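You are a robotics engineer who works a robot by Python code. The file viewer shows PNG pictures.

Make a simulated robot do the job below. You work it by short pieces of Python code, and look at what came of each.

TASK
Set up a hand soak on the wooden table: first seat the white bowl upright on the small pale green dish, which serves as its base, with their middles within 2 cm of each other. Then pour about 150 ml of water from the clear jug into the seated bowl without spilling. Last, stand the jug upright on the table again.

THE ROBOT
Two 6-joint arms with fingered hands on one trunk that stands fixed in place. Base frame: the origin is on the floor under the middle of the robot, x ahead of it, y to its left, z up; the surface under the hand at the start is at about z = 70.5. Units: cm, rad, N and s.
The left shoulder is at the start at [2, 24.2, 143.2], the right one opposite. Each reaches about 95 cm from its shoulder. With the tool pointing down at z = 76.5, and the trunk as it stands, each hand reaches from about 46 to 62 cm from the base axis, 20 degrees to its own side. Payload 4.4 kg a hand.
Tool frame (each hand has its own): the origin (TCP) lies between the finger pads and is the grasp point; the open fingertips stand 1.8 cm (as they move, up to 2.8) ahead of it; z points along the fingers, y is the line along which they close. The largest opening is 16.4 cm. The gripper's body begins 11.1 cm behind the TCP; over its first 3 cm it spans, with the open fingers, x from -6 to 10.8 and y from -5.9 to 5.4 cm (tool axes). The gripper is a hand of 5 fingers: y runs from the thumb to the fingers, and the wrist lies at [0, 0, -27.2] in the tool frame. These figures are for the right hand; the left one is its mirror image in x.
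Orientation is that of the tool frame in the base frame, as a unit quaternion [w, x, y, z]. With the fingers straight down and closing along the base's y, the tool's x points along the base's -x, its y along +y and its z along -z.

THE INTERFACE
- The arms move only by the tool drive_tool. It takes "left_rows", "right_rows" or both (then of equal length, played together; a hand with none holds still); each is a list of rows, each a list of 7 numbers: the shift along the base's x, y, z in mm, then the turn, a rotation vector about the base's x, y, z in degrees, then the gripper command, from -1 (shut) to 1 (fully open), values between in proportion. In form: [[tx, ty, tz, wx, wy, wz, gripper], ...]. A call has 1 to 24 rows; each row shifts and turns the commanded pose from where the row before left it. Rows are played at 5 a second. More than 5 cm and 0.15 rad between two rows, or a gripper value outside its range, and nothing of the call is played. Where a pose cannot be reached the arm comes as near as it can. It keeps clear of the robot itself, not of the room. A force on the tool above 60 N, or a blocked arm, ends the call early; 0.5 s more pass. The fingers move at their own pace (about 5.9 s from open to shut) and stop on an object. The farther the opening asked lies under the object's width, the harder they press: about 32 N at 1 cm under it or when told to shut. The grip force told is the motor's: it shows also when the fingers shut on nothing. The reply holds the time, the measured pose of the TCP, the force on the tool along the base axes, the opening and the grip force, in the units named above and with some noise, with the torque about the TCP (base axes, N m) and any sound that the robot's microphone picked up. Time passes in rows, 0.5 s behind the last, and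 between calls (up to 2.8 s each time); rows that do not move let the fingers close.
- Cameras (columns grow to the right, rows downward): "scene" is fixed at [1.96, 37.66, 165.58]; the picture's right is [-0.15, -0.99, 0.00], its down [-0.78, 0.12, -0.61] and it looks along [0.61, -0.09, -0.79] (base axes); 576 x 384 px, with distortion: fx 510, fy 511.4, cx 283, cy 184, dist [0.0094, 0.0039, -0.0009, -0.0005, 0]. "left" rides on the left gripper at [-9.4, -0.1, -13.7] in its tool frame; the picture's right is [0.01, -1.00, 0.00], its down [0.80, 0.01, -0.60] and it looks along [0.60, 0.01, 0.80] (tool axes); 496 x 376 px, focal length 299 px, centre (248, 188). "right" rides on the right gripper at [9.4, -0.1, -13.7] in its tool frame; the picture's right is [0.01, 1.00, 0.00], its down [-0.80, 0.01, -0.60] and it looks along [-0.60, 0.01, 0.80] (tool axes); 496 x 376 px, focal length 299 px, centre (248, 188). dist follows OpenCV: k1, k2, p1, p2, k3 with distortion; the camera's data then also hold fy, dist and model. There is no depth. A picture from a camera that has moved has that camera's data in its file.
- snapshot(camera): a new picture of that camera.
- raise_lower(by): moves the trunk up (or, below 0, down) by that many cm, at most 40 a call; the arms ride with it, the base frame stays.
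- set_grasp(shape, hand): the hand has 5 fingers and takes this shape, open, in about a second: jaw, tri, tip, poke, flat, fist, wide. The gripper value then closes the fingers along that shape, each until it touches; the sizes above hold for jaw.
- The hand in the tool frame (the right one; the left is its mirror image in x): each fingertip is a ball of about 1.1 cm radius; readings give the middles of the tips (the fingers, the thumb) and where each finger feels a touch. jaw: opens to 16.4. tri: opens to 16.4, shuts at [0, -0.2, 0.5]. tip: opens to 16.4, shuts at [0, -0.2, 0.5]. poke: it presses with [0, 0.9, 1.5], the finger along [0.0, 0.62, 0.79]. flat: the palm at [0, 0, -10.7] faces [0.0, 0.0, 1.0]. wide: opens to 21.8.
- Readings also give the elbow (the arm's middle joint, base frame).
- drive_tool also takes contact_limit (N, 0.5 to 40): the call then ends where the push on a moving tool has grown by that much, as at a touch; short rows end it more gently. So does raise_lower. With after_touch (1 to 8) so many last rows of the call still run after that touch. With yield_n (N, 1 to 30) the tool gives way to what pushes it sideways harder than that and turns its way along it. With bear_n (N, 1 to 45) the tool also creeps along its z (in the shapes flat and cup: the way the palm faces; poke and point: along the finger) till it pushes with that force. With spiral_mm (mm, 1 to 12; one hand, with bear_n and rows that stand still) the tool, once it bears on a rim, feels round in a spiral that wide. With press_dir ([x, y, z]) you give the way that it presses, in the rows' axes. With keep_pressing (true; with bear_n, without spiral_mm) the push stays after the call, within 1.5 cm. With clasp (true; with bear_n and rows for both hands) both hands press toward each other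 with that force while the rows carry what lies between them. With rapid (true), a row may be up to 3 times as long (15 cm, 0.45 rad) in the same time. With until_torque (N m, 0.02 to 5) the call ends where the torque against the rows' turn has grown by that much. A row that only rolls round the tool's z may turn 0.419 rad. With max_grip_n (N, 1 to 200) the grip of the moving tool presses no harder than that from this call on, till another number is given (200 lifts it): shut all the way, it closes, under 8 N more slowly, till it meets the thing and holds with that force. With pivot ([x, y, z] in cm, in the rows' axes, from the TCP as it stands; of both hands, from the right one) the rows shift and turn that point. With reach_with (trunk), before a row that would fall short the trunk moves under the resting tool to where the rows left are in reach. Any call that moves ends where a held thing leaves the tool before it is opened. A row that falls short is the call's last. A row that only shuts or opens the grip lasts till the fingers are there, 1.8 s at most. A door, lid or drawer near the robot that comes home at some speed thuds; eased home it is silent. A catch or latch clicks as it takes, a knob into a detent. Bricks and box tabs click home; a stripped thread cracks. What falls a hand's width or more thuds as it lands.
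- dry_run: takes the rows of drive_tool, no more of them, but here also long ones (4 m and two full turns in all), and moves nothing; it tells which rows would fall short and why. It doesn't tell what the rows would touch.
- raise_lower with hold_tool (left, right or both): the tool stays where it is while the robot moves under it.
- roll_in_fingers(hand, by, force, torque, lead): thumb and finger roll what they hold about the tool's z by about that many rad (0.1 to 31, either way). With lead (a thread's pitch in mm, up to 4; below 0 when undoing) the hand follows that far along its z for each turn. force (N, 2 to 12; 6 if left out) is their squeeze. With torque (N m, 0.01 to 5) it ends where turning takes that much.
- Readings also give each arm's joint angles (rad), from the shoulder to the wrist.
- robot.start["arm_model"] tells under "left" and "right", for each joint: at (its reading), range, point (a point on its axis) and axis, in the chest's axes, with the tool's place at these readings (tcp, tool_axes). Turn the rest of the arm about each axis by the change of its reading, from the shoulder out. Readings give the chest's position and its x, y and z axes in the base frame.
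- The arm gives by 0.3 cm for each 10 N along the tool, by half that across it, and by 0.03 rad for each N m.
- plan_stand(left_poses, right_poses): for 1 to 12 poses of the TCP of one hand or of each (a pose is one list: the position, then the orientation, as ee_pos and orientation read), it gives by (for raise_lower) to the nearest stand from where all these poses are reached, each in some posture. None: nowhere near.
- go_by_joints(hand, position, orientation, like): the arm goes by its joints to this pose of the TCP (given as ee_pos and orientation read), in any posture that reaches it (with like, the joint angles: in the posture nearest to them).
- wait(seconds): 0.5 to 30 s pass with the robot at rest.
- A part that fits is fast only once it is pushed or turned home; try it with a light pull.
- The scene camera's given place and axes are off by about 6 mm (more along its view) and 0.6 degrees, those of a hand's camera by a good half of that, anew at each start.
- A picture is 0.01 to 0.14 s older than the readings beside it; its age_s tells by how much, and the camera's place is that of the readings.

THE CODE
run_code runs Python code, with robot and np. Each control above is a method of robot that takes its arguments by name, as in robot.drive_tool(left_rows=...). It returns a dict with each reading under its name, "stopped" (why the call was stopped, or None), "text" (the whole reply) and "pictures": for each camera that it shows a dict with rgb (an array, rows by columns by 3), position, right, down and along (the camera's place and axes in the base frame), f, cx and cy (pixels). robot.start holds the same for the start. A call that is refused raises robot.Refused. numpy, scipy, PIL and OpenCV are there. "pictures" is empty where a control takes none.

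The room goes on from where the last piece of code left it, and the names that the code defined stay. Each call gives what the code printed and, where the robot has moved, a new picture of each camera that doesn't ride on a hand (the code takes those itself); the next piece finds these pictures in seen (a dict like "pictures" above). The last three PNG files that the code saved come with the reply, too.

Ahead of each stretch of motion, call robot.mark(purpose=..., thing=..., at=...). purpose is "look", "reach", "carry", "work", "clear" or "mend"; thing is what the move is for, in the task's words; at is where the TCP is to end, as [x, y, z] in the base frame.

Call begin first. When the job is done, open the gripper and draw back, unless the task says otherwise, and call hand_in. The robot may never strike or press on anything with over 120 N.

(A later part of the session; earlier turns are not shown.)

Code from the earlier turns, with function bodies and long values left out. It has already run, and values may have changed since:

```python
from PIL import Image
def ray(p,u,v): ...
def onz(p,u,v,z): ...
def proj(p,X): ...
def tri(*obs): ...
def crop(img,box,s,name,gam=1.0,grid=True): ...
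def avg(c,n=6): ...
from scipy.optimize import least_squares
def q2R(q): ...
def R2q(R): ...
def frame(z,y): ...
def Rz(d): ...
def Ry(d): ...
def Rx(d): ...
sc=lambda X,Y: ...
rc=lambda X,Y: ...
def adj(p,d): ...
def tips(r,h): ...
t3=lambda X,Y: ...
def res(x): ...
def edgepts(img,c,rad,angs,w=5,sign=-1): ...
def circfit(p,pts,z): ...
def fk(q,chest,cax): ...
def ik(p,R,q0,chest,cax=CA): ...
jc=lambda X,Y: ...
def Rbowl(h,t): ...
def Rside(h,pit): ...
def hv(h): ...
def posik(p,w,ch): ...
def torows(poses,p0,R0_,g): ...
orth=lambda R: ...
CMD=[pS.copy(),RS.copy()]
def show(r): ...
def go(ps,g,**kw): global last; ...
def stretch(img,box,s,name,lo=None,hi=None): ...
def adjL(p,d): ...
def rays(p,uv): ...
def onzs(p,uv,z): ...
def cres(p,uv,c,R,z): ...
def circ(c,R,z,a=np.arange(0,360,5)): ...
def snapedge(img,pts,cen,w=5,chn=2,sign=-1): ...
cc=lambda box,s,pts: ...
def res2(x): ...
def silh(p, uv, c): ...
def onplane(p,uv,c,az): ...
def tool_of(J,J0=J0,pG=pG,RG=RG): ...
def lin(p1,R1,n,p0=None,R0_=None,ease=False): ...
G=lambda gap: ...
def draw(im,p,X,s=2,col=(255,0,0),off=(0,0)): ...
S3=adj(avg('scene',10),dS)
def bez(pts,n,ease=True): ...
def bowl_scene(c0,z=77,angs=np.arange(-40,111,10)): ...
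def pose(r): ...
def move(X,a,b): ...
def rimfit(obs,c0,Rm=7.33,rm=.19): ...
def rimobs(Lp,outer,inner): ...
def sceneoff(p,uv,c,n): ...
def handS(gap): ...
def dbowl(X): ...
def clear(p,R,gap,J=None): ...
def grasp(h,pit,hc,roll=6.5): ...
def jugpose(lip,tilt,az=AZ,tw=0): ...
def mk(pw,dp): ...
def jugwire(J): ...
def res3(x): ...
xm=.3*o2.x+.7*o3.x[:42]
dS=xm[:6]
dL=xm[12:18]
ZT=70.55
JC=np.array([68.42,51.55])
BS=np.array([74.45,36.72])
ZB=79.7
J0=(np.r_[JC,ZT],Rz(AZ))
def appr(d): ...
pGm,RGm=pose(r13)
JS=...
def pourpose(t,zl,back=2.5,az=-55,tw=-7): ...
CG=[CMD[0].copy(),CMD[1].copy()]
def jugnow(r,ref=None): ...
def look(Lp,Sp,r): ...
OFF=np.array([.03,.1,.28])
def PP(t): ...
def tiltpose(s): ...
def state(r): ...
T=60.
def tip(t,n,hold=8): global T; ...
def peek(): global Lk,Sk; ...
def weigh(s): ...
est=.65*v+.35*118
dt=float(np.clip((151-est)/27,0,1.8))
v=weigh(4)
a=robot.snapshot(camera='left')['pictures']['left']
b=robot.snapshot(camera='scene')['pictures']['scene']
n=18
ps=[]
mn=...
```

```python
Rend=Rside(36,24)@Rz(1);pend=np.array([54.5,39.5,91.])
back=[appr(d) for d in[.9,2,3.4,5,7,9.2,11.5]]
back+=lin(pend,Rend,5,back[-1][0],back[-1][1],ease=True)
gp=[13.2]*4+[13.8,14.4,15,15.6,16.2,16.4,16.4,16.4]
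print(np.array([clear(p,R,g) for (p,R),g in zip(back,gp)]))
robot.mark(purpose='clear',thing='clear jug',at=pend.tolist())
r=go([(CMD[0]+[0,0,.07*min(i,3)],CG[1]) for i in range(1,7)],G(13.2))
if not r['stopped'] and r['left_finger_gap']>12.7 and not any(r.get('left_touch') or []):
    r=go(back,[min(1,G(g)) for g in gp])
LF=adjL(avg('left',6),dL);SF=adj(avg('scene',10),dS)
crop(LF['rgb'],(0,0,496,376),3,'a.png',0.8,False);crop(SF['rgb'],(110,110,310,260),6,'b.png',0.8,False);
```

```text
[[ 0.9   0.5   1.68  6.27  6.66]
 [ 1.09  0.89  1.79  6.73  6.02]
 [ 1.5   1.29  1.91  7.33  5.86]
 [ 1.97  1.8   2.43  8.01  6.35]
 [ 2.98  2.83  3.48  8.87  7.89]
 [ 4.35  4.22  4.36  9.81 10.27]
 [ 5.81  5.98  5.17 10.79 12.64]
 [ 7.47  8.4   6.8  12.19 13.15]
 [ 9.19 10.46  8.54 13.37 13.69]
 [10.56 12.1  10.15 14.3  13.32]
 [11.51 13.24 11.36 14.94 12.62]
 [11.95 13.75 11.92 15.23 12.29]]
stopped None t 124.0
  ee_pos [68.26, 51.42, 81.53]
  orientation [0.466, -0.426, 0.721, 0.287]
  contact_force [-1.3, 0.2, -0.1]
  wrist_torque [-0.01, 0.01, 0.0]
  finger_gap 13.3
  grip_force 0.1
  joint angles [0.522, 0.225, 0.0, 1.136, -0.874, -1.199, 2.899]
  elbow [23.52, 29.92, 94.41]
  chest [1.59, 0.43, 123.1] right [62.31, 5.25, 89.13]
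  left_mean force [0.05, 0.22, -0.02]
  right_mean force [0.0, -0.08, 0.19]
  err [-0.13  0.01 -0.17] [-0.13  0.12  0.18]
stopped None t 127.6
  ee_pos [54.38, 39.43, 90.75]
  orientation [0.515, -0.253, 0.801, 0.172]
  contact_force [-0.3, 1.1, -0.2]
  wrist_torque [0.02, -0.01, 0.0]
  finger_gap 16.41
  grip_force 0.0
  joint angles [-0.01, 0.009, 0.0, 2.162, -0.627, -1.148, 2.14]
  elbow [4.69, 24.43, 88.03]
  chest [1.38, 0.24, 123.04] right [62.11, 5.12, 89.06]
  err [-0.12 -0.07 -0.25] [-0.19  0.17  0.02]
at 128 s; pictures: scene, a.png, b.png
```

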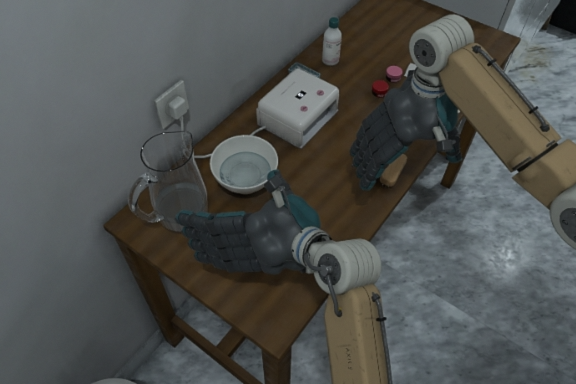

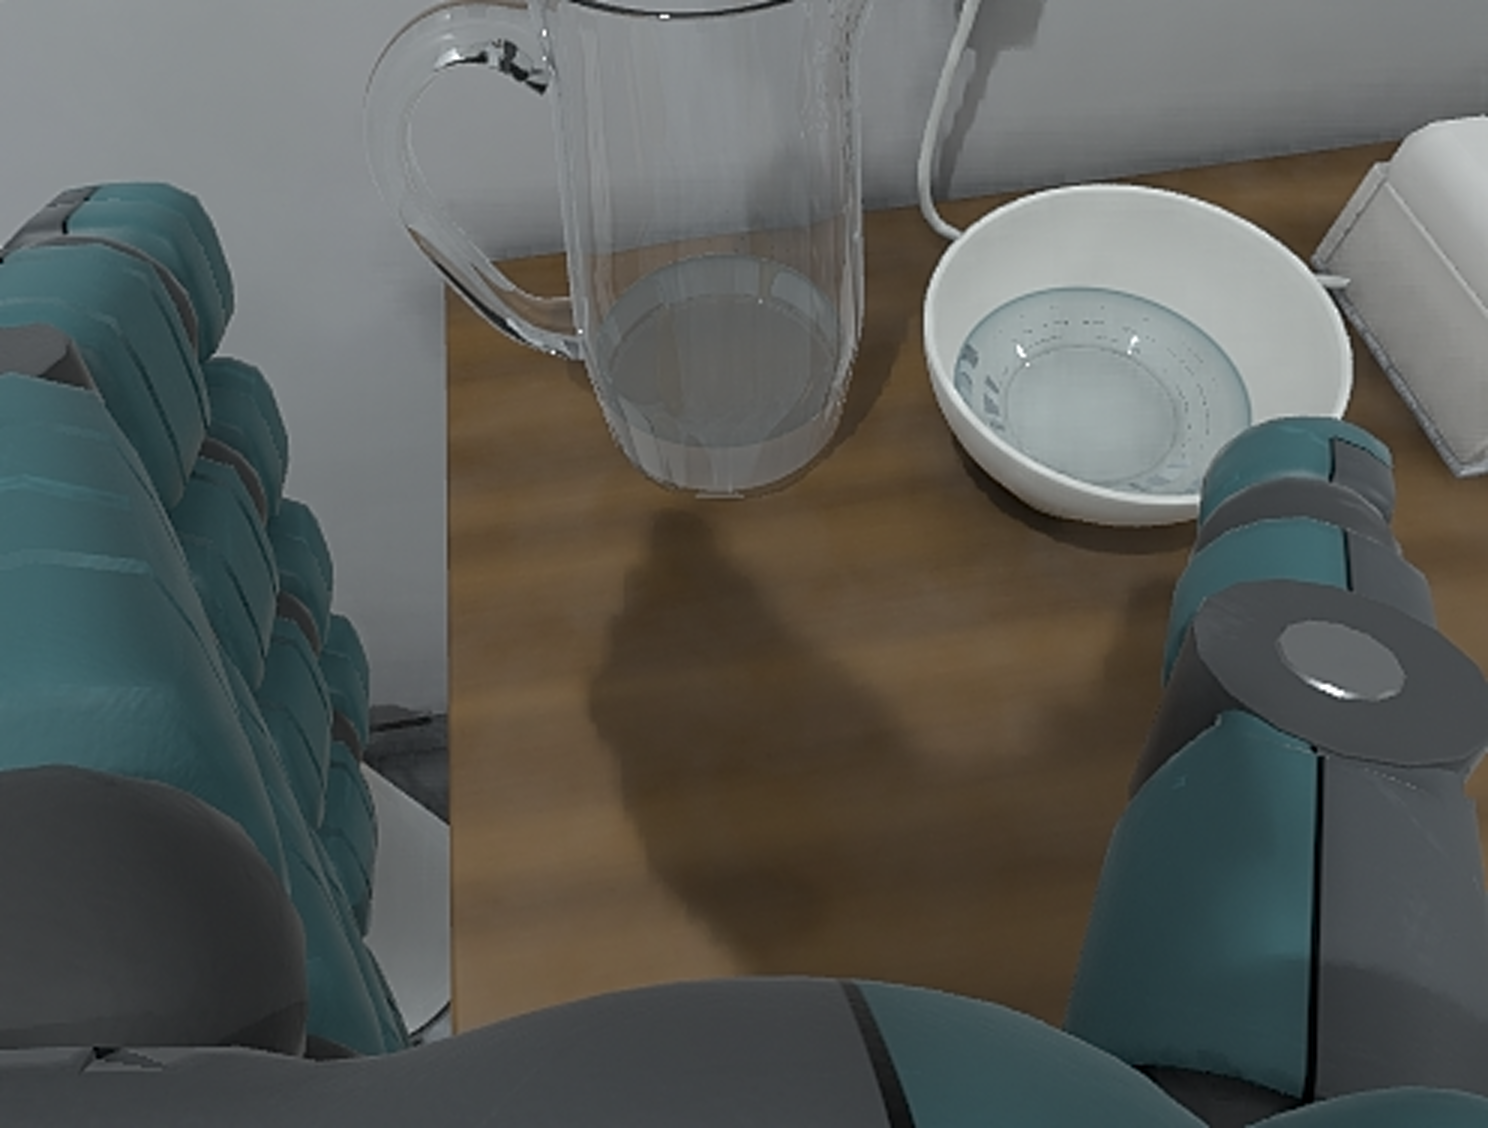

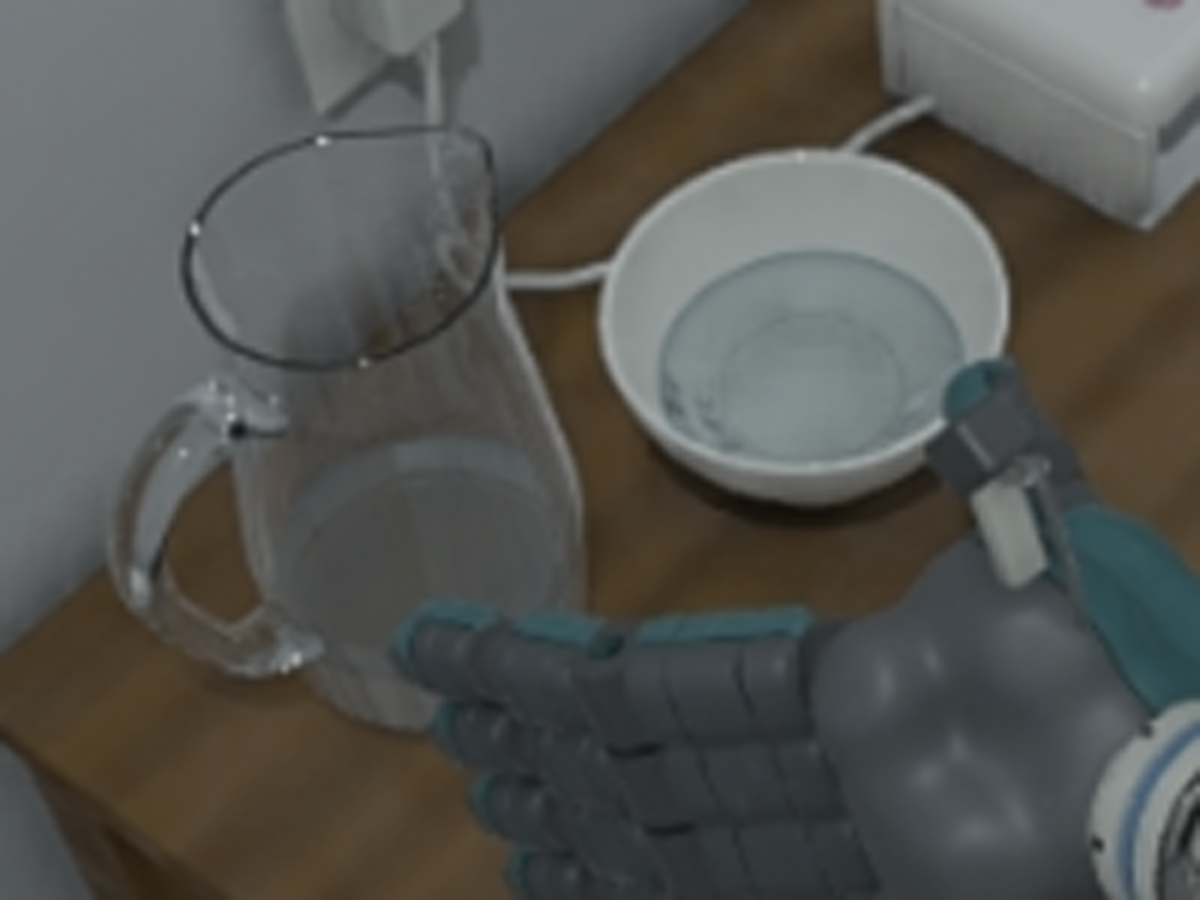

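```python
ro=snapedge(LF['rgb'],cc((0,0),3,[(923,320),(937,265),(985,213),(1040,192),(1110,183),(1190,196),(1260,228),(1343,325),(1353,380)]),np.array([378,112]),3)
ri=cc((0,0),3,[(955,395),(1000,440),(1060,474),(1120,491),(1180,496)])
rs=snapedge(SF['rgb'],proj(SF,circ(BS,7.5,ZB,np.arange(-90,60,12))),proj(SF,np.r_[BS,ZB])[0],3)
fF=rimfit([(LF,ro,1),(LF,ri,-1),(SF,rs,1)],np.r_[BS,ZB]);print('bowl',fF,'offset',np.linalg.norm(fF[0][:2]-xm[23:25]))
wl=cc((0,0),3,[(955,370),(975,325),(1020,297),(1085,287),(1150,300),(1205,335),(1240,378),(1251,415)]);ws=cc((110,110),6,[(660,375),(680,315),(740,268),(815,251),(890,268),(940,305),(963,350)])
w=least_squares(lambda y:np.r_[cres(LF,wl,fF[0][:2],*y),cres(SF,ws,fF[0][:2],*y)],[5.4,76]).x
h=w[1]-(fF[0][2]-5.95);rm=(3.5+w[0])/2+.15;print('water r,z',w,'depth',h,'ml',np.pi*h/6*(3.5**2+4*rm**2+w[0]**2))
jw=cc((0,0),3,[(735,254),(660,268),(612,310),(594,365),(620,418),(710,448),(790,428),(835,385),(840,320),(800,272)])
jb=cc((0,0),3,[(640,468),(675,490),(720,498),(770,489),(815,461)]);jr=cc((110,110),6,[(322,141),(250,168),(195,229),(187,280),(230,345),(310,368),(400,350),(465,305)])
y=least_squares(lambda y:np.r_[cres(LF,jw,y[:2],y[2],y[3]),cres(LF,jb,y[:2],5.15,ZT+.2),cres(SF,jr,y[:2],4.85,xm[30])],[*JC,5.5,75]).x
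print('jug',y,'drop',xm[32]-y[3],'ml',np.pi*5.5**2*(xm[32]-y[3]))
d=np.abs(SF['rgb']-S3['rgb']).mean(2);Image.fromarray(np.clip(d*5,0,255).astype(np.uint8)).resize((1152,768)).save('a.png')
```

```text
bowl (array([74.53, 36.76, 79.48]), array([-0.03,  0.01,  1.  ]), array([-0.72, -1.78]), np.float64(0.11265187672438726)) offset 0.1302686428290285
water r,z [ 5.72 76.03] depth 2.494409339450442 ml 177.19219321654535
jug [68.69 51.31  5.44 74.95] drop 1.495954806238899 ml 142.16533903881964
at 128 s; pictures: a.png
```

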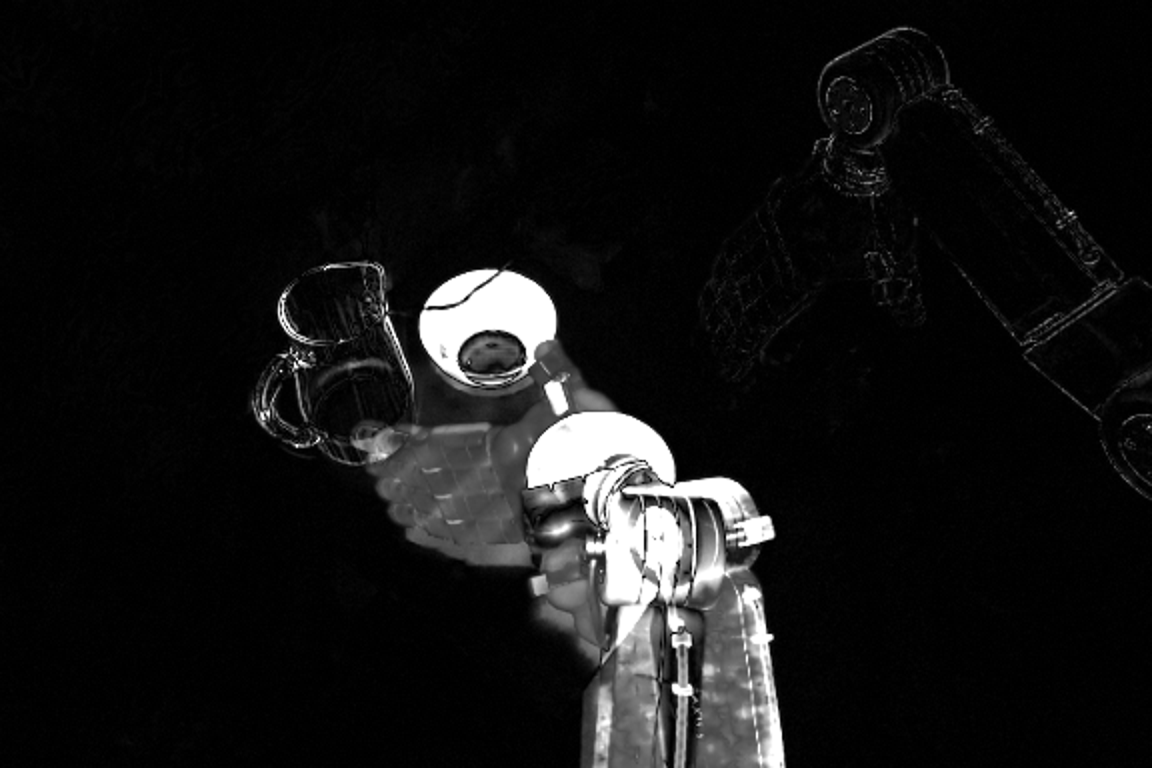

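Request:
hand_in()

```text
Handed in.
```

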